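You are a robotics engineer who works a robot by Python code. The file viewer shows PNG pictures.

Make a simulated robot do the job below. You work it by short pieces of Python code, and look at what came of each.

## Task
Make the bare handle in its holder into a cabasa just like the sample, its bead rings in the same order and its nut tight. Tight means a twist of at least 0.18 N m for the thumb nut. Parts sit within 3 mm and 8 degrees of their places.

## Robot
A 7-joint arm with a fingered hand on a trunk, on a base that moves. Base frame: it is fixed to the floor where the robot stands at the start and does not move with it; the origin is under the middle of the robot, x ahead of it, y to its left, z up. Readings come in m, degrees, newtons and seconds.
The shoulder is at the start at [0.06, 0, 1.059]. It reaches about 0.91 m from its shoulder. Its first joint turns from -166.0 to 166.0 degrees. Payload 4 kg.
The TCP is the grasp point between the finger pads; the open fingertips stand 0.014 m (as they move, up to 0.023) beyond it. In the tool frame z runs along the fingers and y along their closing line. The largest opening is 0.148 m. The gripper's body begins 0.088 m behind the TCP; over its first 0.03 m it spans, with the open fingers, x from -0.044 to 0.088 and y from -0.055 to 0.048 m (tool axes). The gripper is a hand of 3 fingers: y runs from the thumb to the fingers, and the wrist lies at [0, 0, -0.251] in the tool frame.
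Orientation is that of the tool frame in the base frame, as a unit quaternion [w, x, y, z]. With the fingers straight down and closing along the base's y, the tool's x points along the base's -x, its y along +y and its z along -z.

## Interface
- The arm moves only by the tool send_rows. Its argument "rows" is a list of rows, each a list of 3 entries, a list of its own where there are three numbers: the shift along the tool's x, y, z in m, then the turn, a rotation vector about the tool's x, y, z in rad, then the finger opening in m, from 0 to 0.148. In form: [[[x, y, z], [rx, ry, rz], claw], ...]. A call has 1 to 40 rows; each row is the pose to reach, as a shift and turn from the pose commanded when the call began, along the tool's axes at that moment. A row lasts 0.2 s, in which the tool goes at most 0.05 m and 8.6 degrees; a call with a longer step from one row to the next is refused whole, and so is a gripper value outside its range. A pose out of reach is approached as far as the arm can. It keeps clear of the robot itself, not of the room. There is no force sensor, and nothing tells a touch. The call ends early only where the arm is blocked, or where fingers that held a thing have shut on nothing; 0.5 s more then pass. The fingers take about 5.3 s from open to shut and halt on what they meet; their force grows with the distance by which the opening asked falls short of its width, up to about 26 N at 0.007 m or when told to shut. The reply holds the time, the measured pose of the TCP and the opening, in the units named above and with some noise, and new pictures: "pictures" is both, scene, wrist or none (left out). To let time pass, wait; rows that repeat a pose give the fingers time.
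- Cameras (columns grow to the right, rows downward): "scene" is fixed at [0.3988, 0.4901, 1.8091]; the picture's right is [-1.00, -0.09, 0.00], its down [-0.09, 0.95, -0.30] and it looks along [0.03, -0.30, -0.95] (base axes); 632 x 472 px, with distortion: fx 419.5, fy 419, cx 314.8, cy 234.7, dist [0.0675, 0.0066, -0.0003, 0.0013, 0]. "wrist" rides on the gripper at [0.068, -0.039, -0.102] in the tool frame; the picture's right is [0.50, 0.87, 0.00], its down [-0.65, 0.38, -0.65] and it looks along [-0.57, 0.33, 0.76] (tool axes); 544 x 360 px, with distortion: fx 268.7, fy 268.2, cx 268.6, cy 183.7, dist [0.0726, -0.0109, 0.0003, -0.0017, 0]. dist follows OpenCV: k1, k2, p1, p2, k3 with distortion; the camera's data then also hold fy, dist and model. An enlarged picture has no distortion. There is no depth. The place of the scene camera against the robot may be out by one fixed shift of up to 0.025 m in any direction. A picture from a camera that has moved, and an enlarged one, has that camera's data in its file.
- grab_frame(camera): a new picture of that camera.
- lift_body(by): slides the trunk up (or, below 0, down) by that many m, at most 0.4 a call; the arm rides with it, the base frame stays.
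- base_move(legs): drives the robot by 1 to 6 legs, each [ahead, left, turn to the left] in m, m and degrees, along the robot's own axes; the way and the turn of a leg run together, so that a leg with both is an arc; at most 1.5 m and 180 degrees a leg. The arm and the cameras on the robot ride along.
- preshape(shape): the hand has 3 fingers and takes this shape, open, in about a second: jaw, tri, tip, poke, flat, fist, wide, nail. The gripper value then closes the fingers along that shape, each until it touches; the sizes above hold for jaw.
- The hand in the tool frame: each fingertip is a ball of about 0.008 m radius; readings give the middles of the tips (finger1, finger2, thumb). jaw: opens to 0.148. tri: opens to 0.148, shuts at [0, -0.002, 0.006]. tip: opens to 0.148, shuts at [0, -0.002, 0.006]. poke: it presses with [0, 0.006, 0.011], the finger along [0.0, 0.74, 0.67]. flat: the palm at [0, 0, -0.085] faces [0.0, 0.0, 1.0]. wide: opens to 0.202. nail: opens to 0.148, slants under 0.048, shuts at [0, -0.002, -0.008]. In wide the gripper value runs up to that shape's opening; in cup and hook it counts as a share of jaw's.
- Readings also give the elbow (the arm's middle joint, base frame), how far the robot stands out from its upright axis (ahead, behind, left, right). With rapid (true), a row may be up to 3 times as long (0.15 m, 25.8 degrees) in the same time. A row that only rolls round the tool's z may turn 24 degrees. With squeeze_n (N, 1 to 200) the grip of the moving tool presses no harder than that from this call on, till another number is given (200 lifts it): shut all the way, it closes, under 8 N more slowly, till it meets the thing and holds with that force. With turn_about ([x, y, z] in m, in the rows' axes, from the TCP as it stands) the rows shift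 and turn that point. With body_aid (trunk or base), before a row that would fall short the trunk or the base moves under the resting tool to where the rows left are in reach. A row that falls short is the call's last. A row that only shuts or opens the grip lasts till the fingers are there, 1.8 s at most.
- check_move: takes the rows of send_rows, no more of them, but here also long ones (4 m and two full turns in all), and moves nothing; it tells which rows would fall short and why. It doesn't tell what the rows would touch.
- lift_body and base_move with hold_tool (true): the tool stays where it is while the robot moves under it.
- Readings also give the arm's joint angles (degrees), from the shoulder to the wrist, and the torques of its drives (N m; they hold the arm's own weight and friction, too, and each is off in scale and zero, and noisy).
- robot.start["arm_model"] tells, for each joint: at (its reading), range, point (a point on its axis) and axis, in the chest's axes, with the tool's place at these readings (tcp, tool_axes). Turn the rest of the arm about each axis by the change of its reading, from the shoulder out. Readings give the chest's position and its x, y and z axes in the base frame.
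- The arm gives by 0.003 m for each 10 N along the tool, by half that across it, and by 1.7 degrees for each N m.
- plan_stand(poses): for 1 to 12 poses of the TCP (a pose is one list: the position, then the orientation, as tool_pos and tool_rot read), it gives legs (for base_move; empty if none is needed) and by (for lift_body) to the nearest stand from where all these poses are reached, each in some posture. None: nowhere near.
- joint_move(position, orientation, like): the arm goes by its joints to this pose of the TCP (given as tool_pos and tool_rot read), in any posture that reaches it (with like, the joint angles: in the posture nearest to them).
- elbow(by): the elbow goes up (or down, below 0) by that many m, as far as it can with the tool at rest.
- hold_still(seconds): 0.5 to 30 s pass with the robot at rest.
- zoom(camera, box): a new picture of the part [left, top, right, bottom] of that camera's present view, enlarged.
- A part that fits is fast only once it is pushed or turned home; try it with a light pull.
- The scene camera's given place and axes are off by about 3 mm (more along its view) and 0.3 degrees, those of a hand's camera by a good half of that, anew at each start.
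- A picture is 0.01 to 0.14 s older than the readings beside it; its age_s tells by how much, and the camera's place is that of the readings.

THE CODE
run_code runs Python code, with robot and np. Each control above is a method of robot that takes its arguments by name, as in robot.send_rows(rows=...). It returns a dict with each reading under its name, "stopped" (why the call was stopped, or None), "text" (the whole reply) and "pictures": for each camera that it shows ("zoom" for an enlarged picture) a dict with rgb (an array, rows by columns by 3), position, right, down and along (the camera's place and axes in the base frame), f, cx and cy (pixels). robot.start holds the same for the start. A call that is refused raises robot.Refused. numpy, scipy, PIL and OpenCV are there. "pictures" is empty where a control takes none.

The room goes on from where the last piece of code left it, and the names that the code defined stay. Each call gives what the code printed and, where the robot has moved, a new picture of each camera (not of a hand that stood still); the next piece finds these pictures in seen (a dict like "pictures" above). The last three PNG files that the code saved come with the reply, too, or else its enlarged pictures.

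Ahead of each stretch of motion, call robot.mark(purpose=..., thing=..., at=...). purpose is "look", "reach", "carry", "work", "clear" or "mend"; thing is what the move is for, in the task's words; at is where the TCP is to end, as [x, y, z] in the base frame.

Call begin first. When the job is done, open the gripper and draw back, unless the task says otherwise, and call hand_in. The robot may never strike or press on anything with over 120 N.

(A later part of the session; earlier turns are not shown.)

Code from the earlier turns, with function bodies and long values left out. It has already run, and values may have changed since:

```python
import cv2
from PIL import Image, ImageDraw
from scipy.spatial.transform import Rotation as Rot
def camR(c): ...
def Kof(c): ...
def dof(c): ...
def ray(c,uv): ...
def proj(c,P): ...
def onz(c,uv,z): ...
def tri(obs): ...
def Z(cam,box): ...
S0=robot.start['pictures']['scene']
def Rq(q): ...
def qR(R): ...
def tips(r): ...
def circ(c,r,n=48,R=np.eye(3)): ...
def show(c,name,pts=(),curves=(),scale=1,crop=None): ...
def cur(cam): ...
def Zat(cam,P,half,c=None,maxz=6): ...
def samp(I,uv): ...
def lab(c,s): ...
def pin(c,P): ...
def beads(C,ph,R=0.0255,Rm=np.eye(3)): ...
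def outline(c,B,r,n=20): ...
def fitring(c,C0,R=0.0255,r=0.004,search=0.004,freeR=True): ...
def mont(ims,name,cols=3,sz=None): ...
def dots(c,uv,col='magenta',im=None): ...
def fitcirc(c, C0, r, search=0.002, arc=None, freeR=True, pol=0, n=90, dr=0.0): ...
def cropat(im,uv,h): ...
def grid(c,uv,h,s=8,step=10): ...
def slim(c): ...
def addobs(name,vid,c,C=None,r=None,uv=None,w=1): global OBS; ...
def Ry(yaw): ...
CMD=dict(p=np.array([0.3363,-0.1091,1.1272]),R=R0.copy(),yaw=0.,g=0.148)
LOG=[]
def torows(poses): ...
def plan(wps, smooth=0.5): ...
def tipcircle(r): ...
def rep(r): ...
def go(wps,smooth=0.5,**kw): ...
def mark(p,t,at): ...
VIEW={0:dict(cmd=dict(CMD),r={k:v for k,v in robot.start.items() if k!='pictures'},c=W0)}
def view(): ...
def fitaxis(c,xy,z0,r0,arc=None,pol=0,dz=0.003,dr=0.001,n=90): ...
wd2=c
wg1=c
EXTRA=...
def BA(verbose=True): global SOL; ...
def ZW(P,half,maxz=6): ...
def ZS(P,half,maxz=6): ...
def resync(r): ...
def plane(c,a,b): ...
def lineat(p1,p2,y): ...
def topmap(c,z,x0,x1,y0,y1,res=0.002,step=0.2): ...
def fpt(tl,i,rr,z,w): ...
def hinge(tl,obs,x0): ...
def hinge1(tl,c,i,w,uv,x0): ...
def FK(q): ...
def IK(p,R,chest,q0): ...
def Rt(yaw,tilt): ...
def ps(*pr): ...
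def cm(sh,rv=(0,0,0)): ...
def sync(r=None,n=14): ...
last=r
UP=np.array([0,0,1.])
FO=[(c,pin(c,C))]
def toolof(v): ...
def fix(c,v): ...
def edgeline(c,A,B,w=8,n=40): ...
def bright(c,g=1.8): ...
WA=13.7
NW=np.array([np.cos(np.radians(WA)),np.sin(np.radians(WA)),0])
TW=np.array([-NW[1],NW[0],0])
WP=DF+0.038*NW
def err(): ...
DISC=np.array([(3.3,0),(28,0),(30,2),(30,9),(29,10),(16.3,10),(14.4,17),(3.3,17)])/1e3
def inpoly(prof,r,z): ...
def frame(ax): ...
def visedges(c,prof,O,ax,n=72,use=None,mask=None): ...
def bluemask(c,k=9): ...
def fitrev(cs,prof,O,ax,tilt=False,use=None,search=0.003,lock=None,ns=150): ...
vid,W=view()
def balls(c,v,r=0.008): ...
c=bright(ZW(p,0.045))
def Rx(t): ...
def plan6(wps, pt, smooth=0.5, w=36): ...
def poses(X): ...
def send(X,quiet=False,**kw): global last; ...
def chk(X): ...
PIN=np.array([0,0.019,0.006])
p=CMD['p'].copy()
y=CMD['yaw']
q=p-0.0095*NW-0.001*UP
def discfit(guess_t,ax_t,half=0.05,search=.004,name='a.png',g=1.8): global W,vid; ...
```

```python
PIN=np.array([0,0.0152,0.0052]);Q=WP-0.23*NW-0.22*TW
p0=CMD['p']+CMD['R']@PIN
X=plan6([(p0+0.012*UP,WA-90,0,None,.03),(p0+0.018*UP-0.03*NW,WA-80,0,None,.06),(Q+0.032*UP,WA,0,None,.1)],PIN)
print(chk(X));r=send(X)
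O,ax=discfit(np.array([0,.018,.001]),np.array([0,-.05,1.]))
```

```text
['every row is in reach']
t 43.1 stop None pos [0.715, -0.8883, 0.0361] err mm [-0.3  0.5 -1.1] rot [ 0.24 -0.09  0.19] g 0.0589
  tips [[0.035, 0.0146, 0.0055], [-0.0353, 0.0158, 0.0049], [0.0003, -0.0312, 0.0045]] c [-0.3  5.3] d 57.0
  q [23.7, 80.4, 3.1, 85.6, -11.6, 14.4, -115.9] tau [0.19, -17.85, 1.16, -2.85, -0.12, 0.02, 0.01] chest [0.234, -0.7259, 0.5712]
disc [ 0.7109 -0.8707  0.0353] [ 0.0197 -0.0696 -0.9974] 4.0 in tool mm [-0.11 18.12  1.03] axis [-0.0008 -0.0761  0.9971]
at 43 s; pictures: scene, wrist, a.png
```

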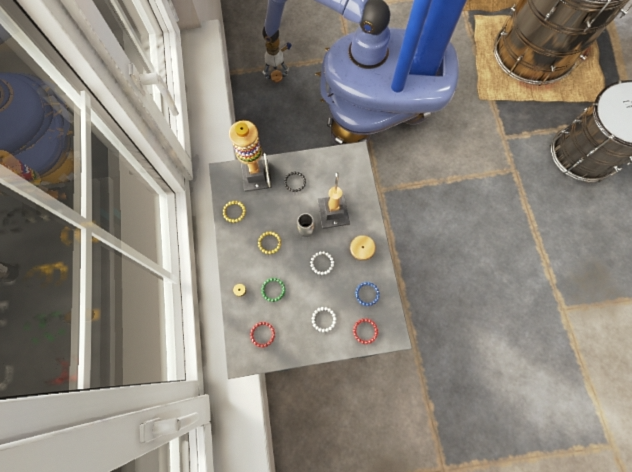

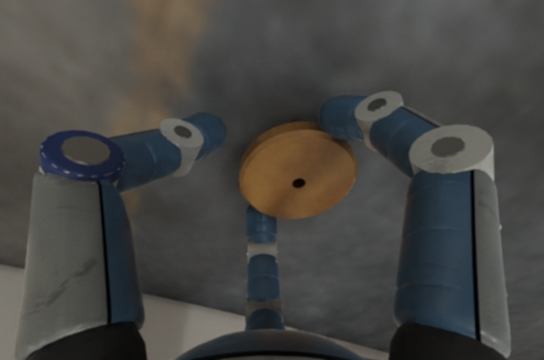

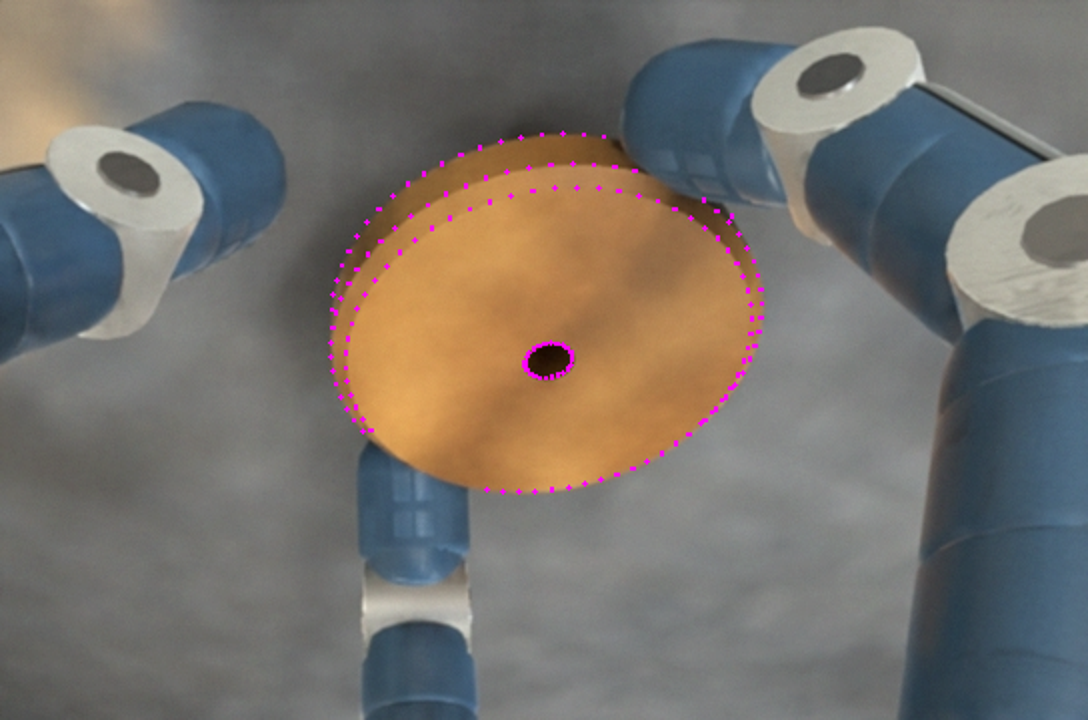

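```python
X=plan6([(Q+0.042*UP,WA,45,None,.1),(Q+0.038*UP,WA,76,None,.1)],PIN,w=28)
print(chk(X));r=send(X)
O,ax=discfit(np.array([0,.018,.001]),np.array([0,-.09,1.]))
p,R=toolof(vid);print('pinch',p+R@PIN,'lowest',min((circ(O+z*ax,rr,R=frame(ax))[:,2].min() for rr,z in DISC)))
s=ZS(p+[0,0.05,.02],0.12);Image.fromarray(bright(s,1.4)['rgb']).resize((1264,944)).save('b.png')
```

```text
['every row is in reach']
t 47.8 stop None pos [0.7098, -0.8735, 0.0518] err mm [-1.5 -0.8 -2.2] rot [-0.09 -0.02 -0.28] g 0.0589
  tips [[0.035, 0.0146, 0.0055], [-0.0353, 0.0158, 0.0049], [0.0003, -0.0312, 0.0045]] c [-0.3  5.3] d 57.0
  q [-22.2, 108.4, -9.5, 67.6, -76.3, 68.1, -5.9] tau [0.26, -15.42, -1.61, -1.39, -0.13, 1.13, -0.01] chest [0.2342, -0.7258, 0.5701]
disc [ 0.7096 -0.8699  0.034 ] [ 0.2319 -0.9596 -0.1592] 3.75 in tool mm [-0.14 18.21  1.1 ] axis [-0.0026 -0.0829  0.9966]
pinch [ 0.7106 -0.8745  0.0359] lowest 0.002952133133165332
at 48 s; pictures: scene, wrist, a.png, b.png
```

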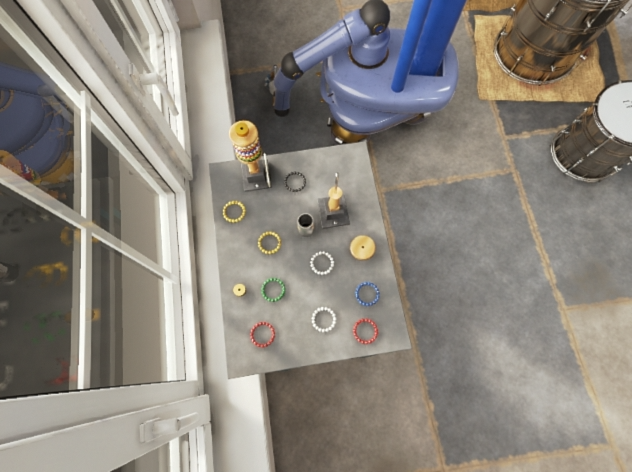

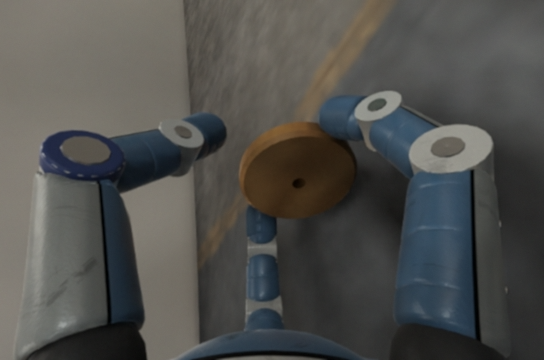

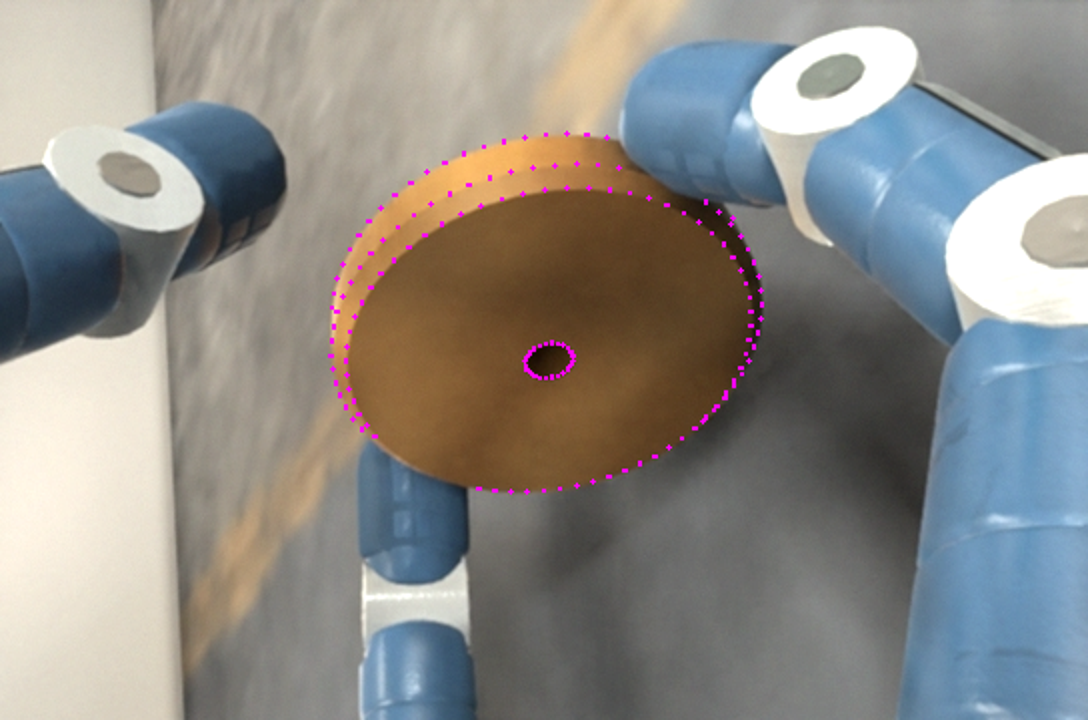

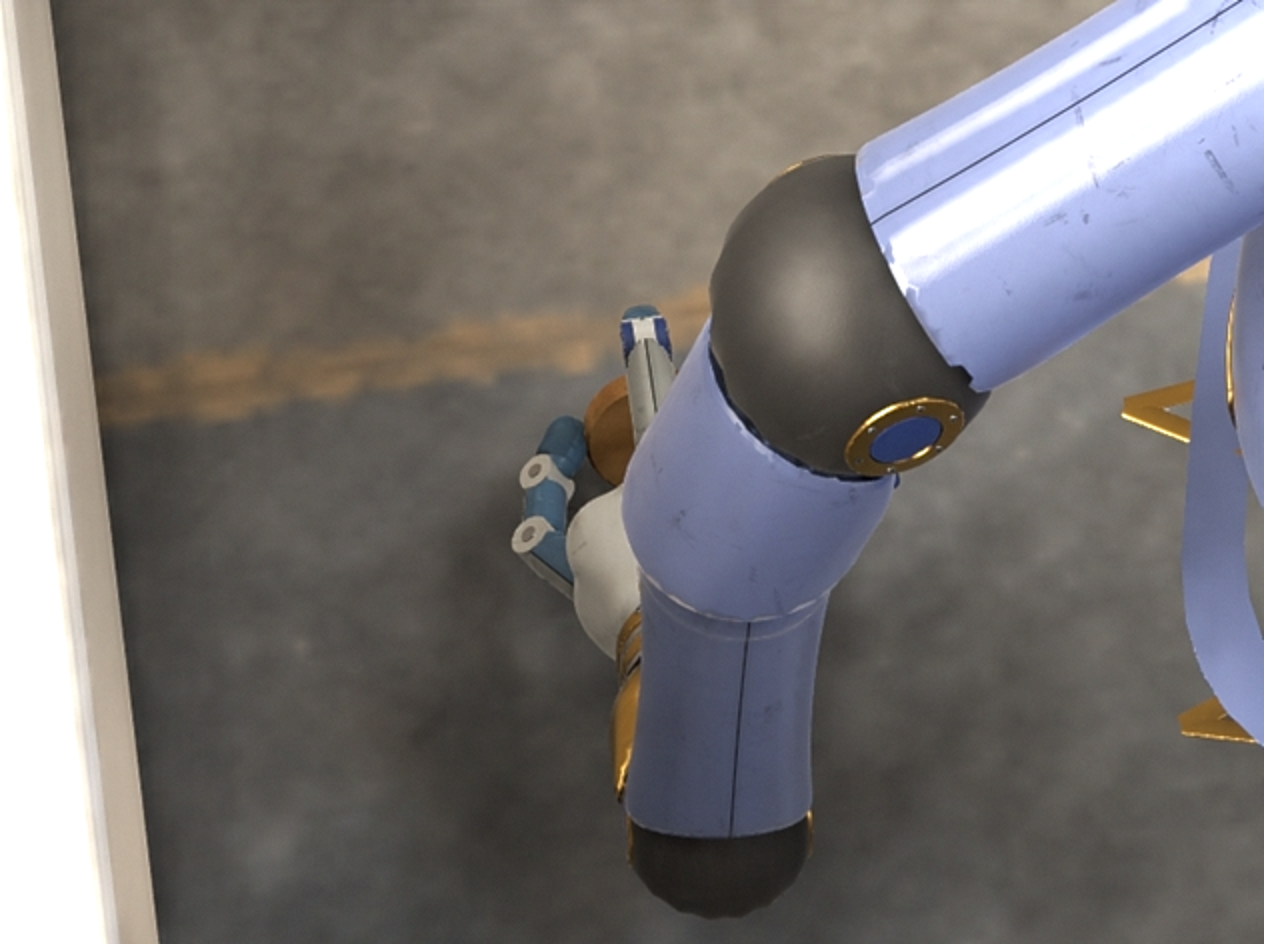

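```python
p0=CMD['p']+CMD['R']@PIN
X=plan6([(p0-0.0065*UP,WA,76,None,.012),(p0-0.007*UP+0.009*TW,WA,76,None,.015),(p0-0.0095*UP+0.02*TW,WA,76,None,.015)],PIN,smooth=0.3)
print(chk(X));r=send(X)
O,ax=discfit(np.array([0,.016,.003]),Rx(35)[:,2],search=.012)
p,R=toolof(vid);print('pinch',p+R@PIN,'lowest',min((circ(O+z*ax,rr,R=frame(ax))[:,2].min() for rr,z in DISC)))
```

```text
['every row is in reach']
t 50.5 stop None pos [0.7061, -0.8527, 0.0439] err mm [-0.5  0.6 -0.6] rot [-0.02 -0.01 -0.29] g 0.0589
  tips [[0.0347, 0.0223, 0.0071], [-0.0349, 0.0188, 0.0064], [-0.0002, -0.0369, 0.0061]] c [0.8 2.4] d 62.6
  q [-23.8, 110.0, -7.9, 64.9, -74.8, 70.1, -6.8] tau [0.11, -15.18, -1.22, -0.94, -0.19, 0.68, 0.01] chest [0.2341, -0.7258, 0.5701]
disc [ 0.7067 -0.8514  0.0207] [ 0.1399 -0.7345  0.664 ] 3.43 in tool mm [-0.71 22.83  4.45] axis [ 0.0341 -0.8247  0.5645]
pinch [ 0.7066 -0.8541  0.0279] lowest -0.00041532840696743845
at 50 s; pictures: scene, wrist, a.png
```

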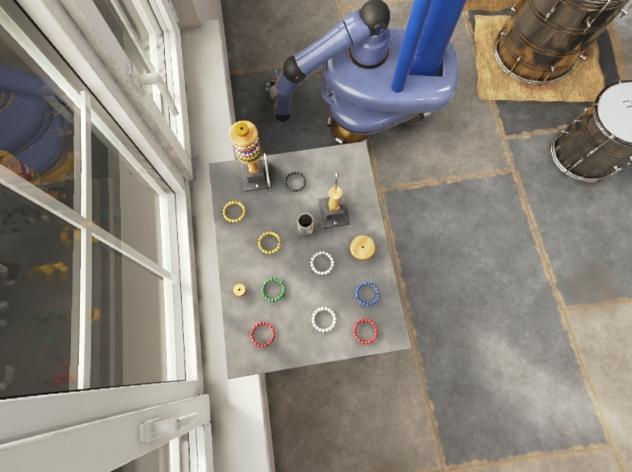

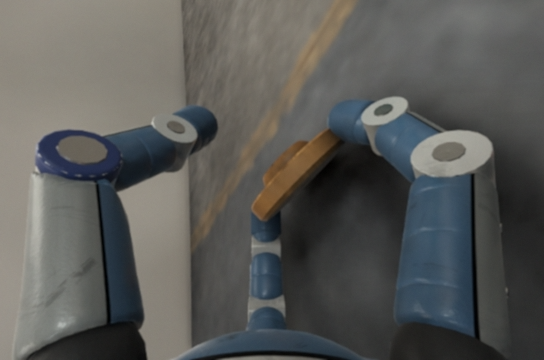

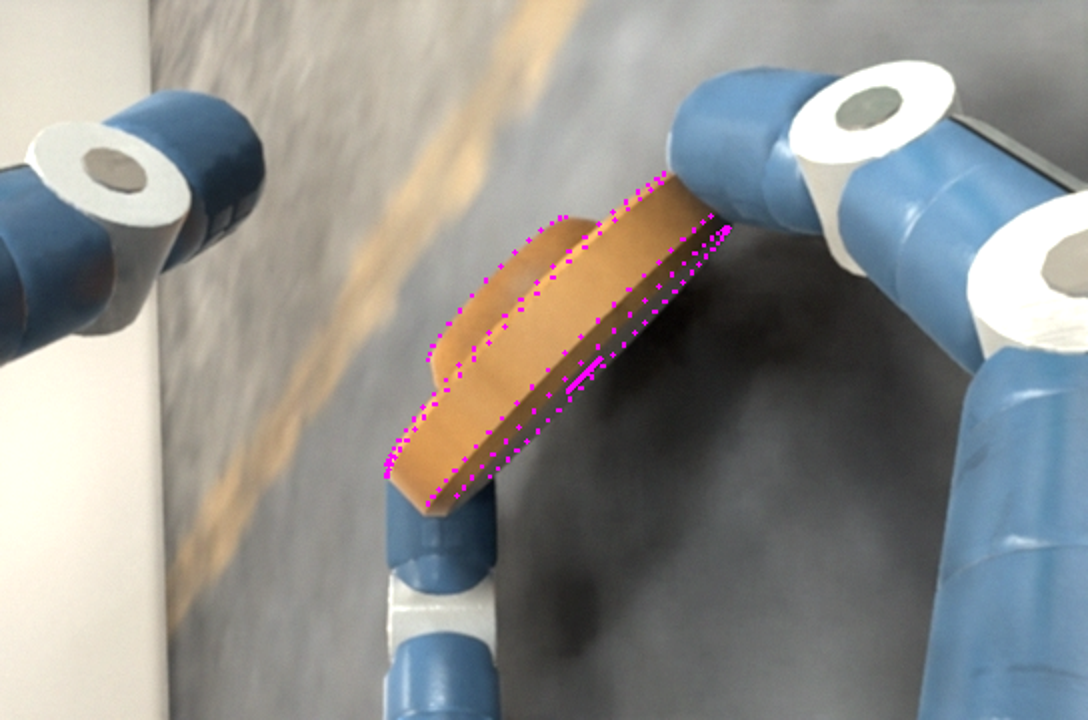

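```python
p0=CMD['p']+CMD['R']@PIN
r=send([np.r_[CMD['p'],WA,0.08,76]],quiet=True)
vid,W=view();Image.fromarray(bright(W)['rgb']).save('b.png')
D=O*[1,1,0]+0.01*TW
X=plan6([(p0+0.03*UP,WA,68,None,.06),(D+0.0152*TW+0.06*UP,WA,0,None,.06)],PIN)
print(chk(X));r=send(X)
O,ax=discfit(CMD['R'].T@(D-CMD['p']),np.array([0,0,-1.]),half=.07,search=.012)
```

```text
['every row is in reach']
t 55.0 stop None pos [0.7055, -0.8408, 0.0661] err mm [1.1 0.9 0.9] rot [-0.11 -0.01  0.19] g 0.0804
  tips [[0.0416, 0.0245, 0.0064], [-0.0416, 0.0244, 0.0068], [0.0002, -0.0482, 0.0061]] c [0. 0.] d 80.5
  q [32.1, 76.6, 19.5, 95.9, -67.5, 20.7, -65.3] tau [0.4, -16.77, 3.6, -1.55, -0.1, -0.06, -0.01] chest [0.2332, -0.7254, 0.5695]
disc [ 0.705  -0.8478 -0.0026] [ 0.0024 -0.0088  1.    ] 4.05 in tool mm [ 1.95 -6.62 68.44] axis [ 0.001  -0.0104 -0.9999]
at 55 s; pictures: scene, wrist, b.png, a.png
```

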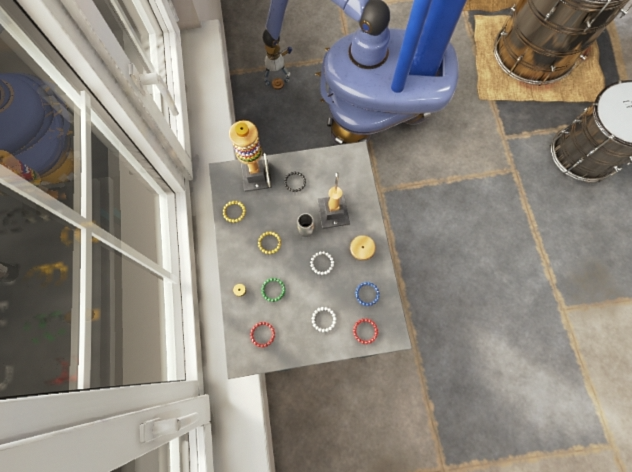

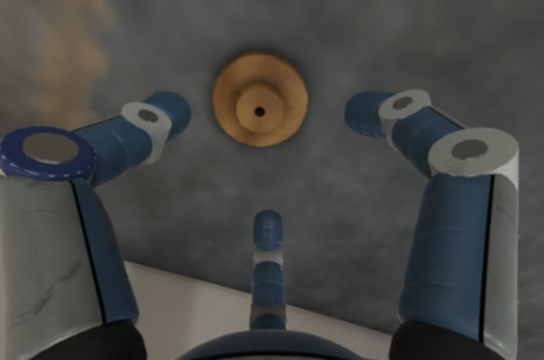

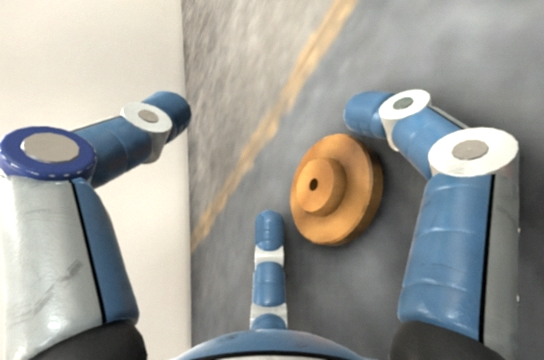

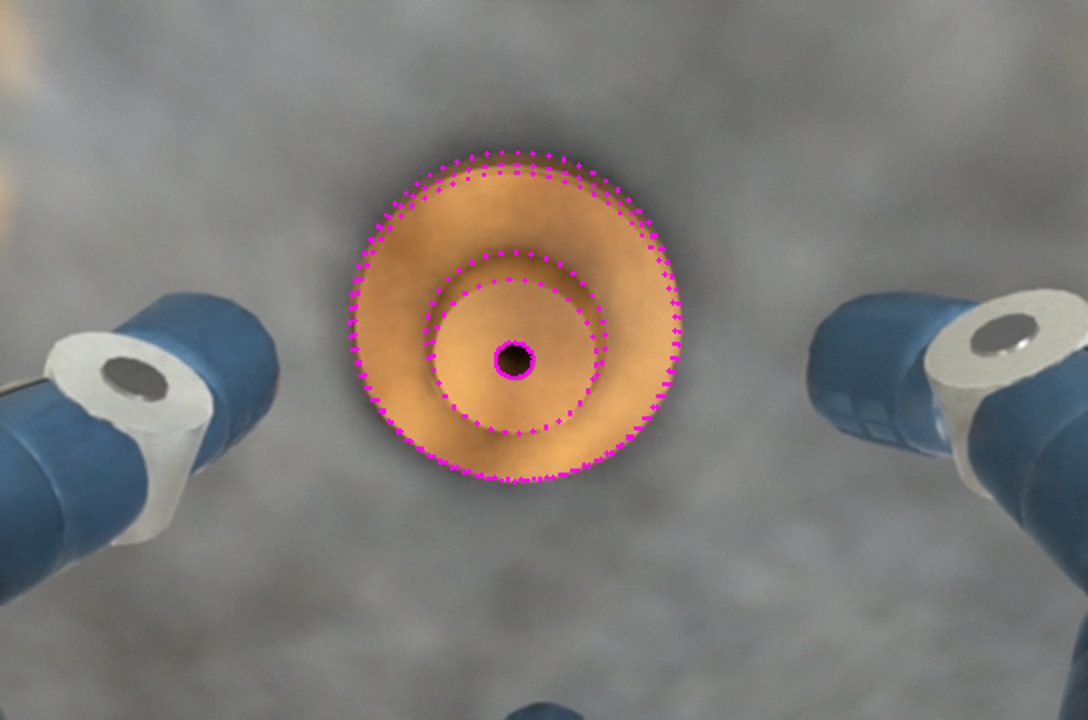

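```python
EXTRA[2]=lambda P,tl:[(P['green'][2]-0.004-0.8001)/.0006,(P['disc1'][2]-P['green'][2]-0.013)/.0005]
BA(['S','H','ring','rodtip']);SF=fix(S0,'S')
D=np.array([0.705,-0.8478,0.])
r=robot.preshape(shape='nail');last=r;CMD['g']=0.148;rep(r)
e=err()
r=go([(D+0.028*UP-e,WA,0.072,0.05)],smooth=0.2)
O,ax=discfit(CMD['R'].T@(D-CMD['p']),np.array([0,0,-1.]),half=.06,search=.003)
s=ZS(CMD['p']+[0,0,.03],0.07);Image.fromarray(bright(s,1.5)['rgb']).resize((1264,944)).save('b.png')
```

```text
S [  1.93   2.04 -18.47  -0.13  -0.11  -0.45] +- [2.51 3.1  2.56 0.15 0.11 0.14]
H [ 0.97 -1.02 -2.57 -0.26  0.15 -0.12] +- [0.73 0.59 0.92 0.07 0.07 0.12]
ring [803.89  24.94] +- [0.6  0.06]
rodtip [ 387.95  113.43 1018.71] +- [0.71 0.68 0.82]
cost 26.9 n 129 worst [('rodtip', 0, array([0.06, 0.16])), ('green', 0, array([-0.01, -0.16])), ('disc1', 0, array([ 0.07, -0.12]))]
t 55.9 stop None pos [0.7054, -0.8408, 0.0657] err mm [1.  0.9 0.5] rot [0.   0.   0.19] g 0.1408
  tips [[0.07, 0.04, 0.0063], [-0.0697, 0.0396, 0.0055], [0.0, -0.0805, 0.0061]] c [ 0.3 -0.1] d 144.9
  q [32.1, 76.7, 19.6, 95.9, -67.5, 20.7, -65.3] tau [0.03, -17.39, 3.12, -1.66, -0.08, -0.02, 0.02] chest [0.2332, -0.7254, 0.5695]
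t 59.6 stop None pos [0.7037, -0.8483, 0.028] err mm [-0.3  0.4  0.5] rot [0.   0.   0.19] g 0.0731
  tips [[0.038, 0.022, 0.0064], [-0.0385, 0.0211, 0.0062], [0.0001, -0.0452, 0.0061]] c [ 0.  -0.9] d 72.7
  q [31.8, 82.6, 18.3, 90.2, -68.1, 19.6, -66.5] tau [-0.11, -17.67, 3.07, -1.67, -0.12, -0.08, 0.04] chest [0.2332, -0.7254, 0.5695]
disc [ 0.7047 -0.8486 -0.0003] [ 0.0002 -0.0066  1.    ] 3.94 in tool mm [-0.58 -0.46 28.36] axis [ 0.0024 -0.0068 -1.    ]
at 60 s; pictures: scene, wrist, a.png, b.png
```

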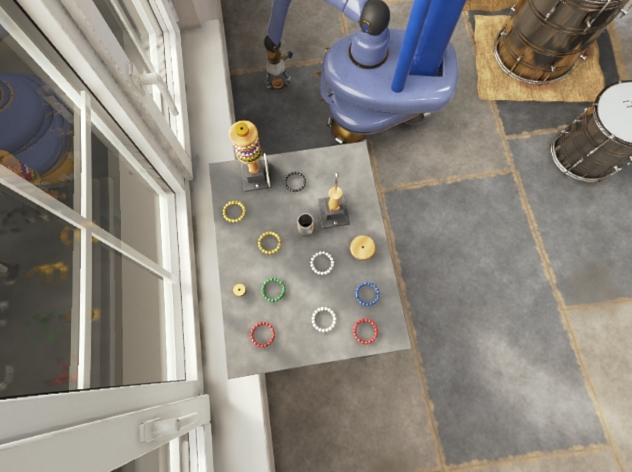

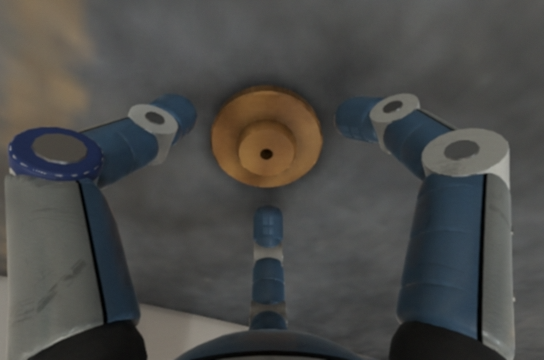

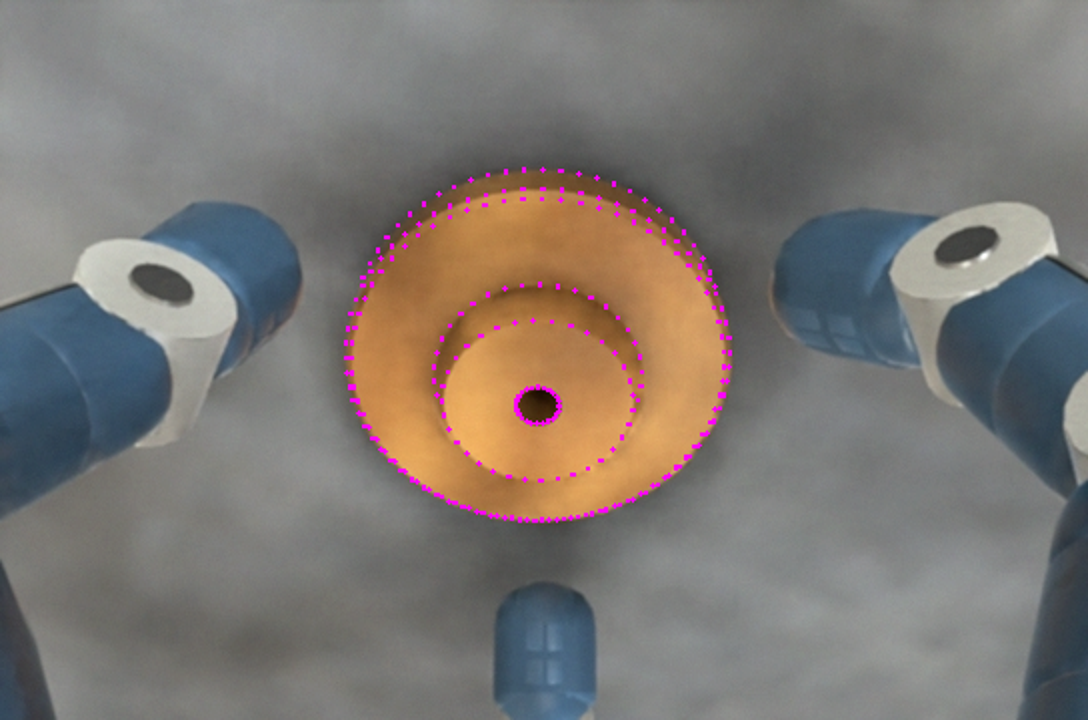

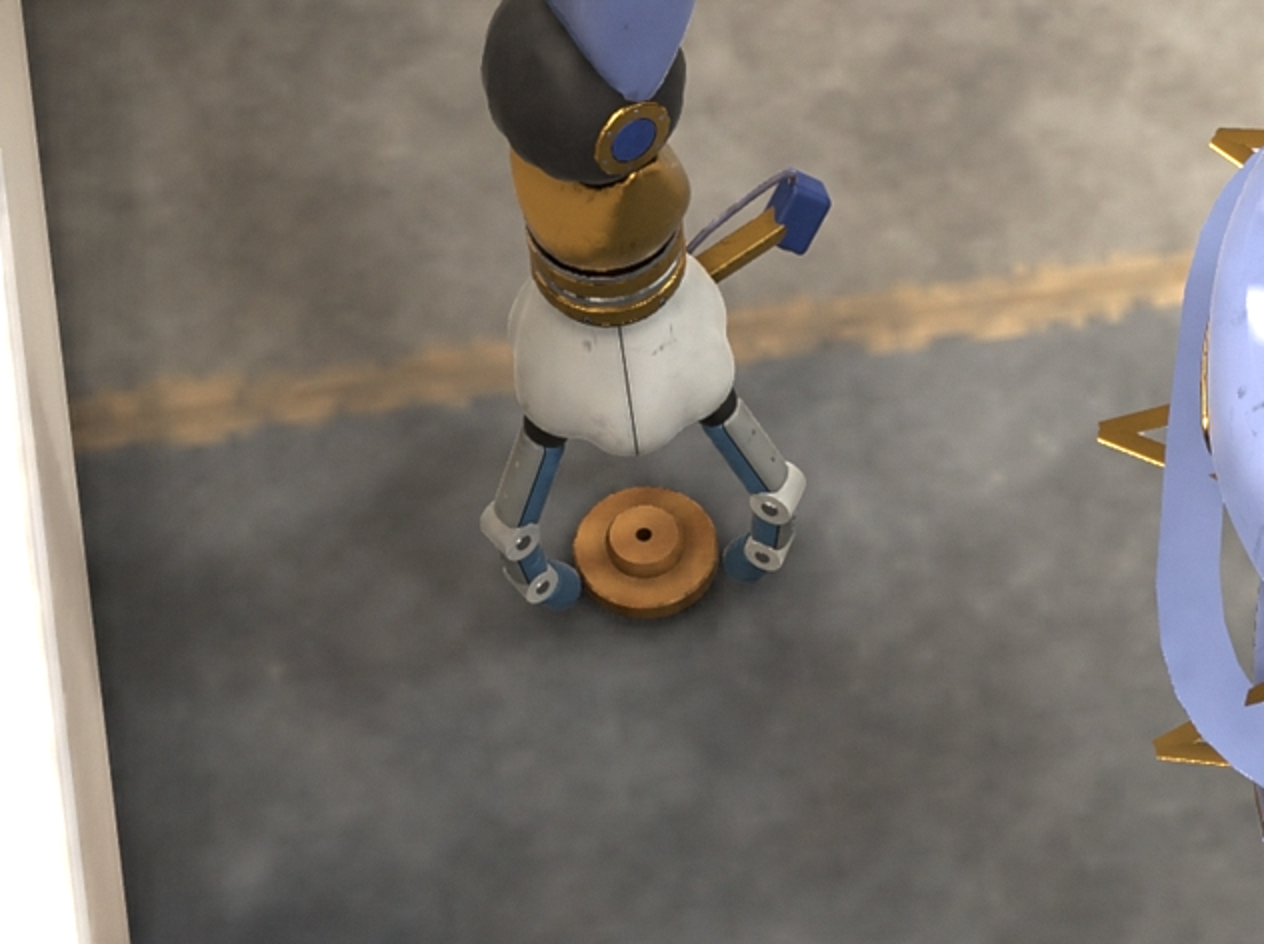

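```python
D=O*[1,1,0];e=toolof(vid)[0]-CMD['p']
r=go([(D+0.0125*UP-e,WA,0.068,0.02)],smooth=0.2)
r=send([np.r_[CMD['p'],WA,0.0]],squeeze_n=5)
O,ax=discfit(np.array([0,0,.014]),np.array([0,0,-1.]),half=.05,search=.002)
```

```text
t 61.1 stop None pos [0.7054, -0.8482, 0.0116] err mm [ 0.8  0.8 -0.4] rot [0.   0.   0.19] g 0.0681
  tips [[0.0349, 0.0214, 0.0032], [-0.0361, 0.0211, 0.003], [-0.0004, -0.042, 0.0044]] c [-0.5 -0.4] d 67.2
  q [31.7, 85.1, 18.2, 87.6, -68.0, 19.5, -67.4] tau [-0.28, -15.71, 2.58, -1.69, -0.15, -0.06, 0.08] chest [0.2331, -0.7253, 0.5695]
t 63.8 stop None pos [0.7033, -0.8488, 0.0116] err mm [-1.3  0.2 -0.4] rot [0.   0.   0.19] g 0.0296
  tips [[0.0125, 0.0076, -0.0099], [-0.0244, 0.0133, -0.0085], [-0.0001, -0.0202, -0.0087]] c [-7.6 -0.1] d 27.0
  q [31.5, 85.2, 18.0, 87.5, -68.1, 19.3, -67.1] tau [0.02, -17.25, 3.16, -2.03, -0.07, -0.02, 0.04] chest [0.2332, -0.7254, 0.5695]
disc [ 0.706  -0.8438 -0.    ] [ 0.2691 -0.0965  0.9583] 2.69 in tool mm [-3.45  4.18 11.64] axis [-0.2363 -0.158  -0.9587]
at 64 s; pictures: scene, wrist, a.png
```

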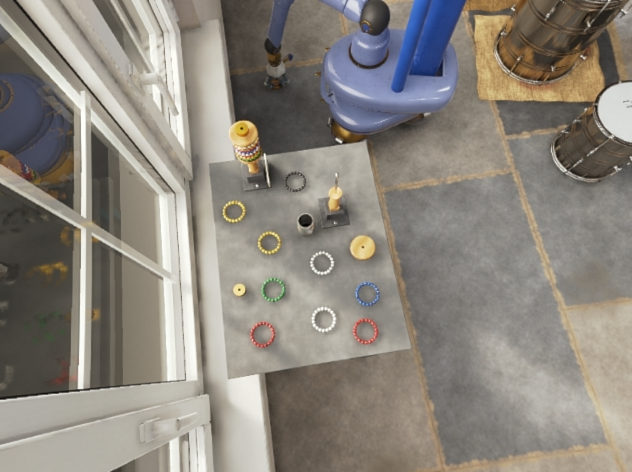

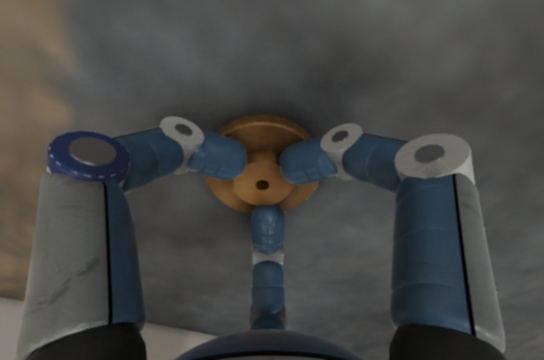

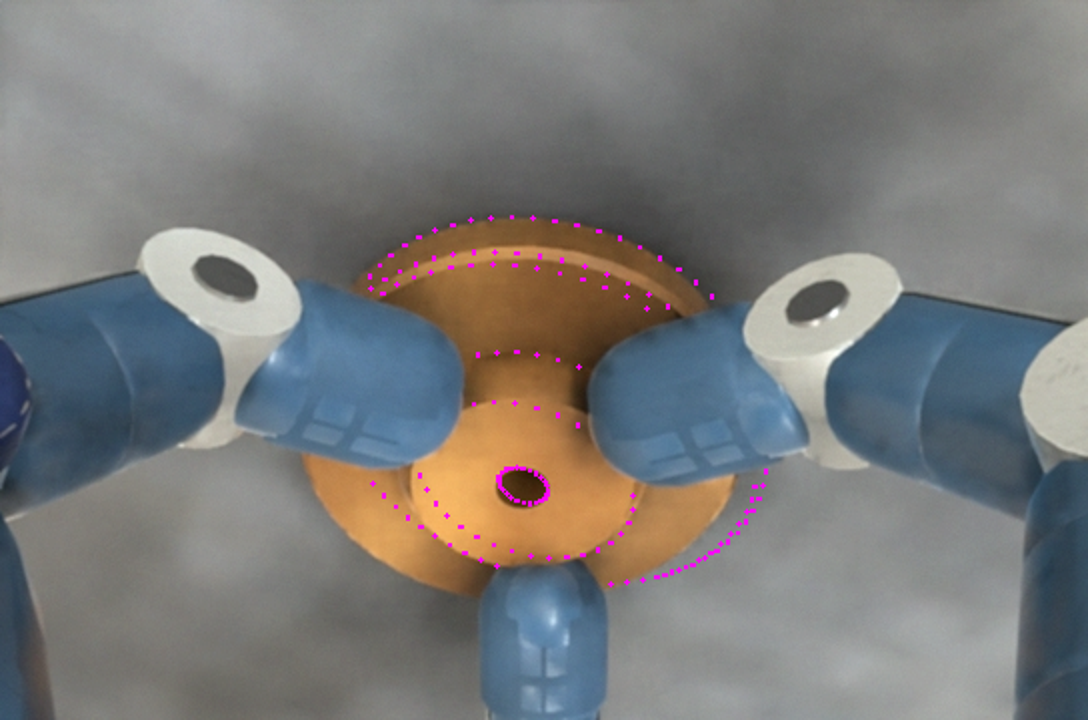

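```python
for v in (4,5):
    c=fix(VIEW[v]['c'],v);K=Kof(c);u=cv2.undistort(c['rgb'],K,dof(c));k=3
    c2=dict(c,rgb=cv2.resize(u,None,fx=k,fy=k,interpolation=cv2.INTER_CUBIC),f=c['f']*k,fy=c['fy']*k,cx=(c['cx']+.5)*k-.5,cy=(c['cy']+.5)*k-.5);c2.pop('dist')
    p,R=toolof(v);O1,a1,s,_=fitrev([c2],DISC,p-.015*UP,UP,tilt=True,search=0.001);print(v,np.round(R.T@(O1-p)*1e3,2),R.T@a1,s)
p=CMD['p'].copy();ims=[]
for dz,g in ((0.004,0.046),(0.012,0.055),(0.014,0.063)):
    r=send([np.r_[p+dz*UP,WA,(g+CMD['g'])/2 if CMD['g'] else 0.038],np.r_[p+dz*UP,WA,g]])
    ims.append(Image.fromarray(bright(Z('wrist',[120,70,420,270]))['rgb']))
mont(ims,'b.png',3)
O,ax=discfit(np.array([-0.003,0,.026]),np.array([0,0,-1.]),half=.05,search=.005)
```

```text
4 [ 0.12 -0.78 14.91] [ 0.0034  0.0063 -1.    ] 3.07
5 [ 0.08 -0.94 15.29] [ 0.0059  0.0101 -0.9999] 2.76
t 65.3 stop None pos [0.7051, -0.8489, 0.0166] err mm [0.5 0.1 0.6] rot [0.   0.   0.19] g 0.0472
  tips [[0.0259, 0.0149, -0.0078], [-0.0269, 0.0152, -0.0078], [0.0004, -0.0309, -0.0073]] c [-0.6 -0.4] d 45.1
  q [31.6, 84.5, 18.0, 88.2, -68.0, 19.4, -67.0] tau [-0.01, -17.5, 2.96, -1.91, -0.08, -0.01, 0.04] chest [0.2332, -0.7254, 0.5695]
t 66.1 stop None pos [0.7036, -0.8477, 0.0248] err mm [-1.   1.3  0.8] rot [0.   0.   0.19] g 0.0531
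  tips [[0.0317, 0.0166, -0.0041], [-0.0307, 0.0186, -0.0039], [-0.0005, -0.0342, -0.0043]] c [-0.   1.1] d 54.6
  q [31.6, 83.1, 17.9, 89.7, -67.9, 19.3, -66.6] tau [0.35, -17.01, 3.14, -2.23, -0.05, 0.08, -0.01] chest [0.2332, -0.7254, 0.5695]
t 67.2 stop None pos [0.705, -0.8477, 0.0261] err mm [0.4 1.3 0.1] rot [0.   0.   0.19] g 0.0613
  tips [[0.0344, 0.0198, 0.0015], [-0.0336, 0.0202, 0.0014], [0.0001, -0.0398, 0.0007]] c [ 0.3 -0.2] d 63.1
  q [31.8, 82.9, 18.2, 89.8, -67.8, 19.5, -66.9] tau [0.03, -17.17, 3.09, -1.83, -0.12, 0.03, 0.06] chest [0.2332, -0.7254, 0.5695]
disc [ 0.7115 -0.8451 -0.0004] [ 0.0038 -0.0057  1.    ] 3.8 in tool mm [-6.89  0.91 26.32] axis [-0.0016 -0.0063 -1.    ]
at 67 s; pictures: scene, wrist, b.png, a.png
```

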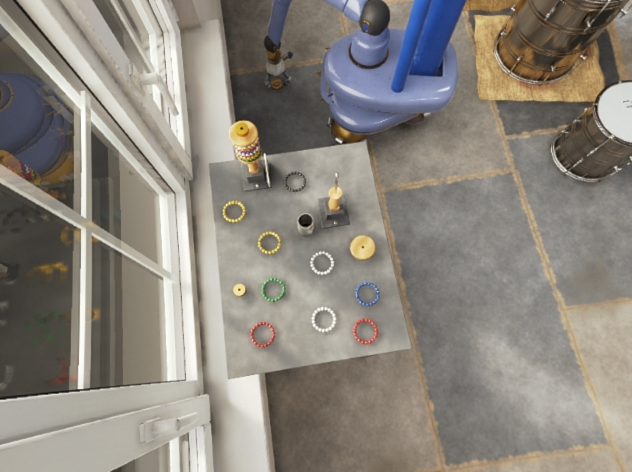

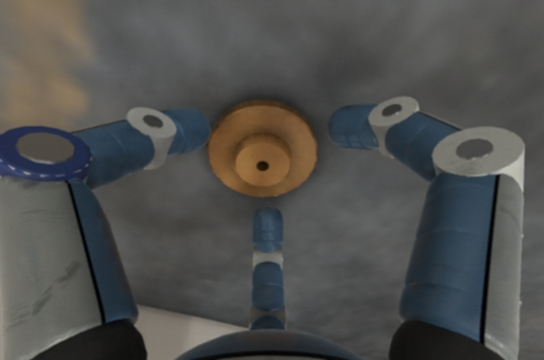

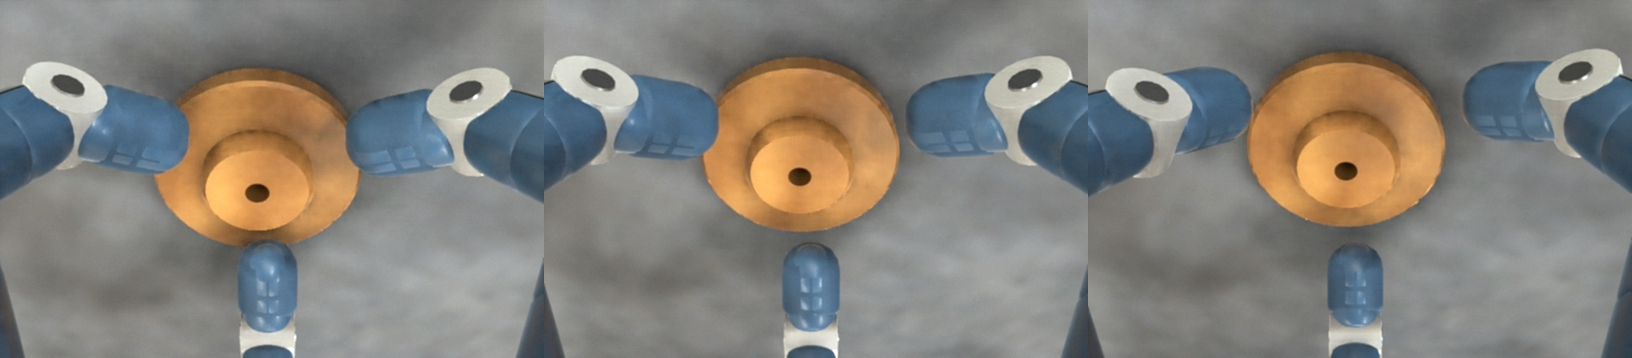

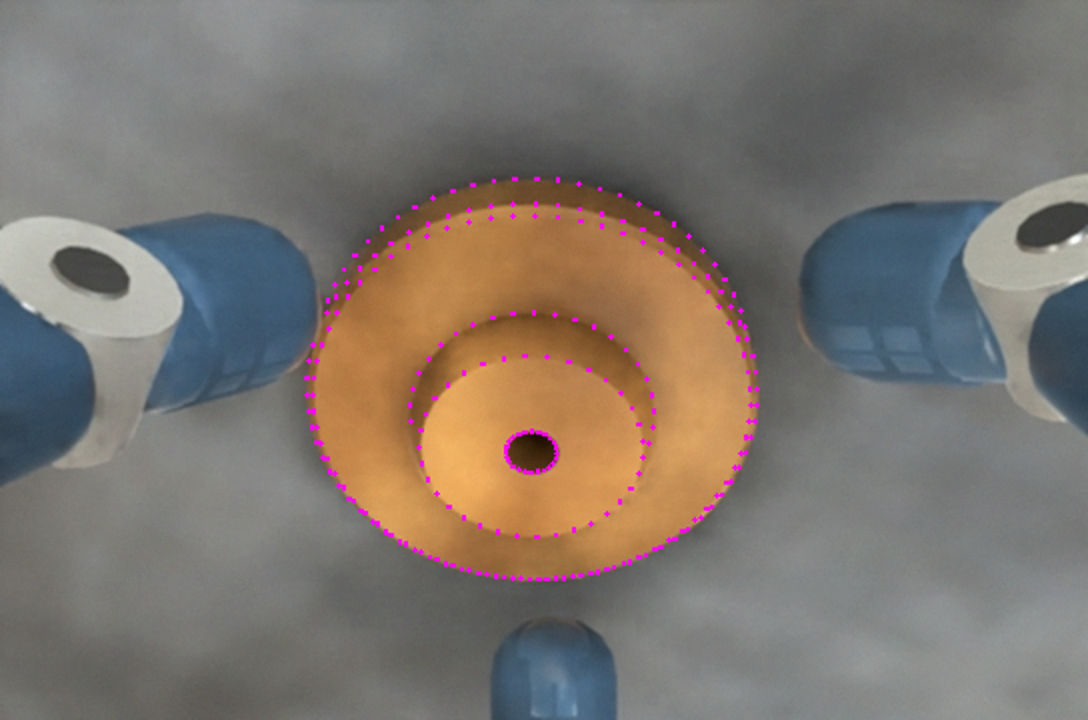

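```python
def tipz(g): return float(np.interp(g,[0.048,0.072],[-0.008,0.006]))
D=O*[1,1,0];e=np.array([0.0002,0.001,0.0002])
def at(g,h): return np.r_[D+(h+tipz(g))*UP-e,WA,g]
X=list(plan([(at(0.069,0.02)[:3],WA,0.069,0.03),(at(0.069,0.009)[:3],WA,0.069,0.03)],0.2))+[at(0.065,0.008),at(0.062,0.0075),at(0.059,0.007)]
r=send(X,squeeze_n=5)
O,ax=discfit(CMD['R'].T@(D-CMD['p']),np.array([0,0,-1.]),half=.05,search=.002,name='b.png')
r=send([at(0.056,0.007),at(0.053,0.007)])
O,ax=discfit(CMD['R'].T@(D-CMD['p']),np.array([0,0,-1.]),half=.05,search=.002)
```

```text
t 69.4 stop None pos [0.7125, -0.845, 0.0091] err mm [1.2 1.1 3.9] rot [ 0.07 -0.57 -0.03] g 0.0626
  tips [[0.029, 0.0161, -0.0004], [-0.0329, 0.0204, 0.0016], [-0.0006, -0.0362, 0.0001]] c [-3.2 -0.2] d 56.2
  q [31.3, 86.2, 18.8, 85.6, -67.1, 20.0, -68.1] tau [1.11, -11.44, 0.35, -0.78, -0.07, 0.69, 0.0] chest [0.2329, -0.7253, 0.5695]
disc [ 0.7157 -0.8446 -0.0009] [-0.0015 -0.0001  1.    ] 4.03 in tool mm [-2.89 -0.07  9.8 ] axis [-0.0071  0.0003 -1.    ]
t 70.0 stop None pos [0.714, -0.8474, 0.0081] err mm [ 2.7 -1.3  6.4] rot [-0.27 -0.61 -0.15] g 0.06
  tips [[0.0299, 0.016, -0.0015], [-0.0321, 0.0198, -0.0017], [-0.0006, -0.0362, -0.0007]] c [-2.2 -0.2] d 56.0
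  q [31.0, 86.4, 18.5, 85.2, -67.2, 20.0, -67.8] tau [-0.36, -10.27, 0.87, 0.82, 0.09, 0.31, 0.07] chest [0.2328, -0.7253, 0.5697]
disc [ 0.7165 -0.847   0.0001] [-0.0109  0.0098  0.9999] 4.03 in tool mm [-2.28 -0.26  7.83] axis [ 0.0004  0.0052 -1.    ]
at 70 s; pictures: scene, wrist, b.png, a.png
```

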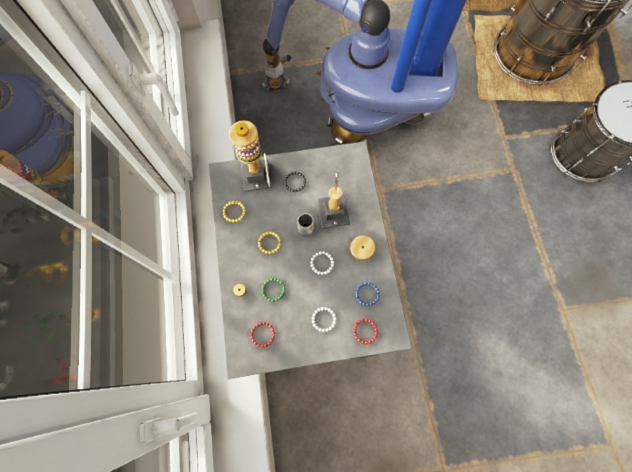

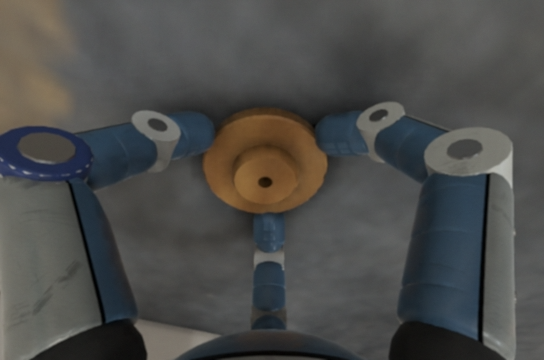

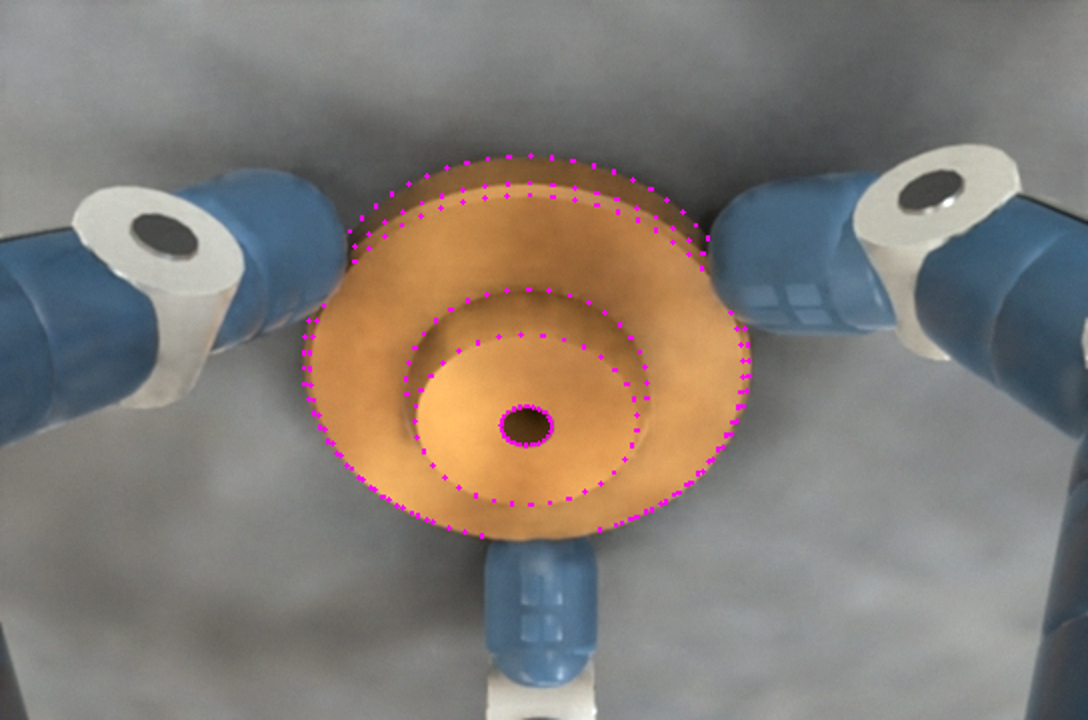

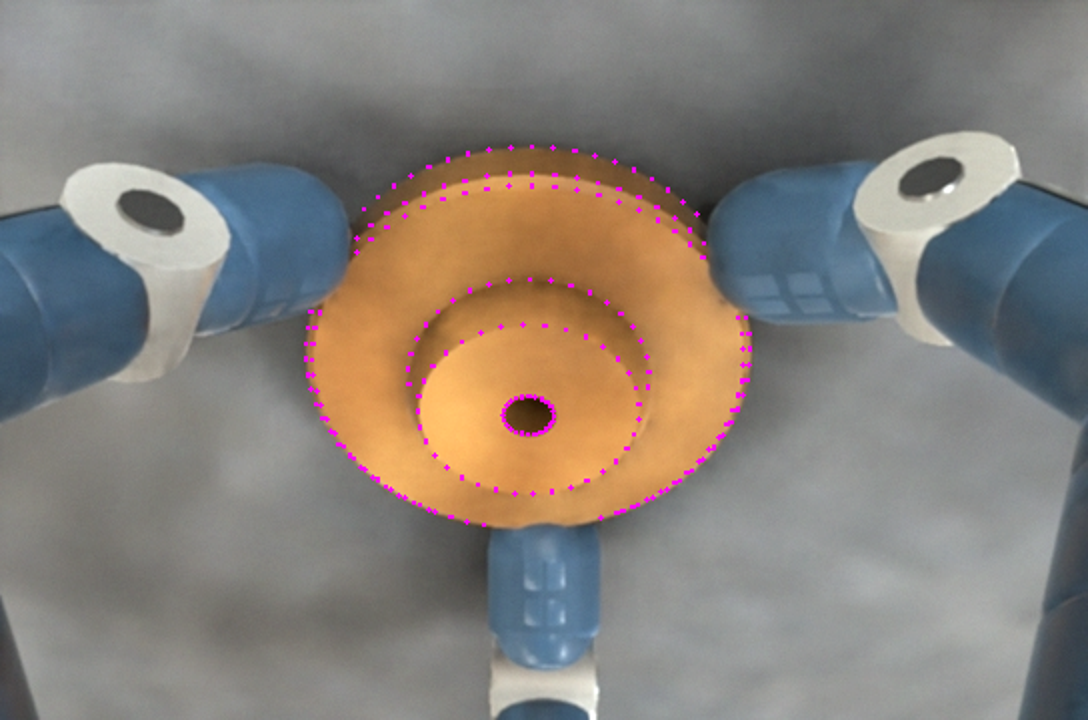

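```python
p=CMD['p'].copy();CMD['g']=0.04
r=go([(np.r_[p[:2],0.022],WA,0.04,0.03)],smooth=0.2)
O,ax=discfit(np.array([-.001,0,.008]),np.array([0,0,-1.]),half=.05,search=.004,name='b.png')
r=robot.hold_still(seconds=3);last=r;LOG.append((dict(CMD),{k:v for k,v in r.items() if k!='pictures'}));rep(r)
p,R=toolof(vid);O,ax=discfit(R.T@(O-p),R.T@ax,half=.05,search=.002)
```

```text
t 71.4 stop None pos [0.7114, -0.8453, 0.022] err mm [0.1 0.8 0. ] rot [ 0.    0.   -0.03] g 0.058
  tips [[0.03, 0.0164, -0.0031], [-0.0326, 0.0183, -0.0008], [0.0001, -0.0357, -0.0024]] c [-1.8  0. ] d 55.6
  q [31.6, 84.1, 19.2, 87.7, -66.5, 20.8, -68.3] tau [0.42, -17.26, 3.32, -2.07, -0.03, 0.08, -0.03] chest [0.2332, -0.7254, 0.5695]
disc [ 0.7137 -0.8457  0.0155] [0.0048 0.0362 0.9993] 3.84 in tool mm [-1.86 -0.89  6.46] axis [-0.0125  0.034  -0.9993]
t 74.4 stop None pos [0.7114, -0.8454, 0.0218] err mm [ 0.1  0.7 -0.2] rot [ 0.    0.   -0.03] g 0.058
  tips [[0.03, 0.0164, -0.0031], [-0.0311, 0.019, -0.0005], [0.0001, -0.0357, -0.0024]] c [-1.3 -0.3] d 54.9
  q [31.7, 84.1, 19.2, 87.6, -66.5, 20.8, -68.4] tau [-0.02, -17.56, 3.11, -1.99, -0.06, -0.02, 0.02] chest [0.2332, -0.7254, 0.5695]
disc [ 0.7135 -0.8458  0.0153] [0.0039 0.0381 0.9993] 3.9 in tool mm [-1.76 -0.9   6.54] axis [-0.0119  0.0361 -0.9993]
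at 74 s; pictures: scene, wrist, b.png, a.png
```

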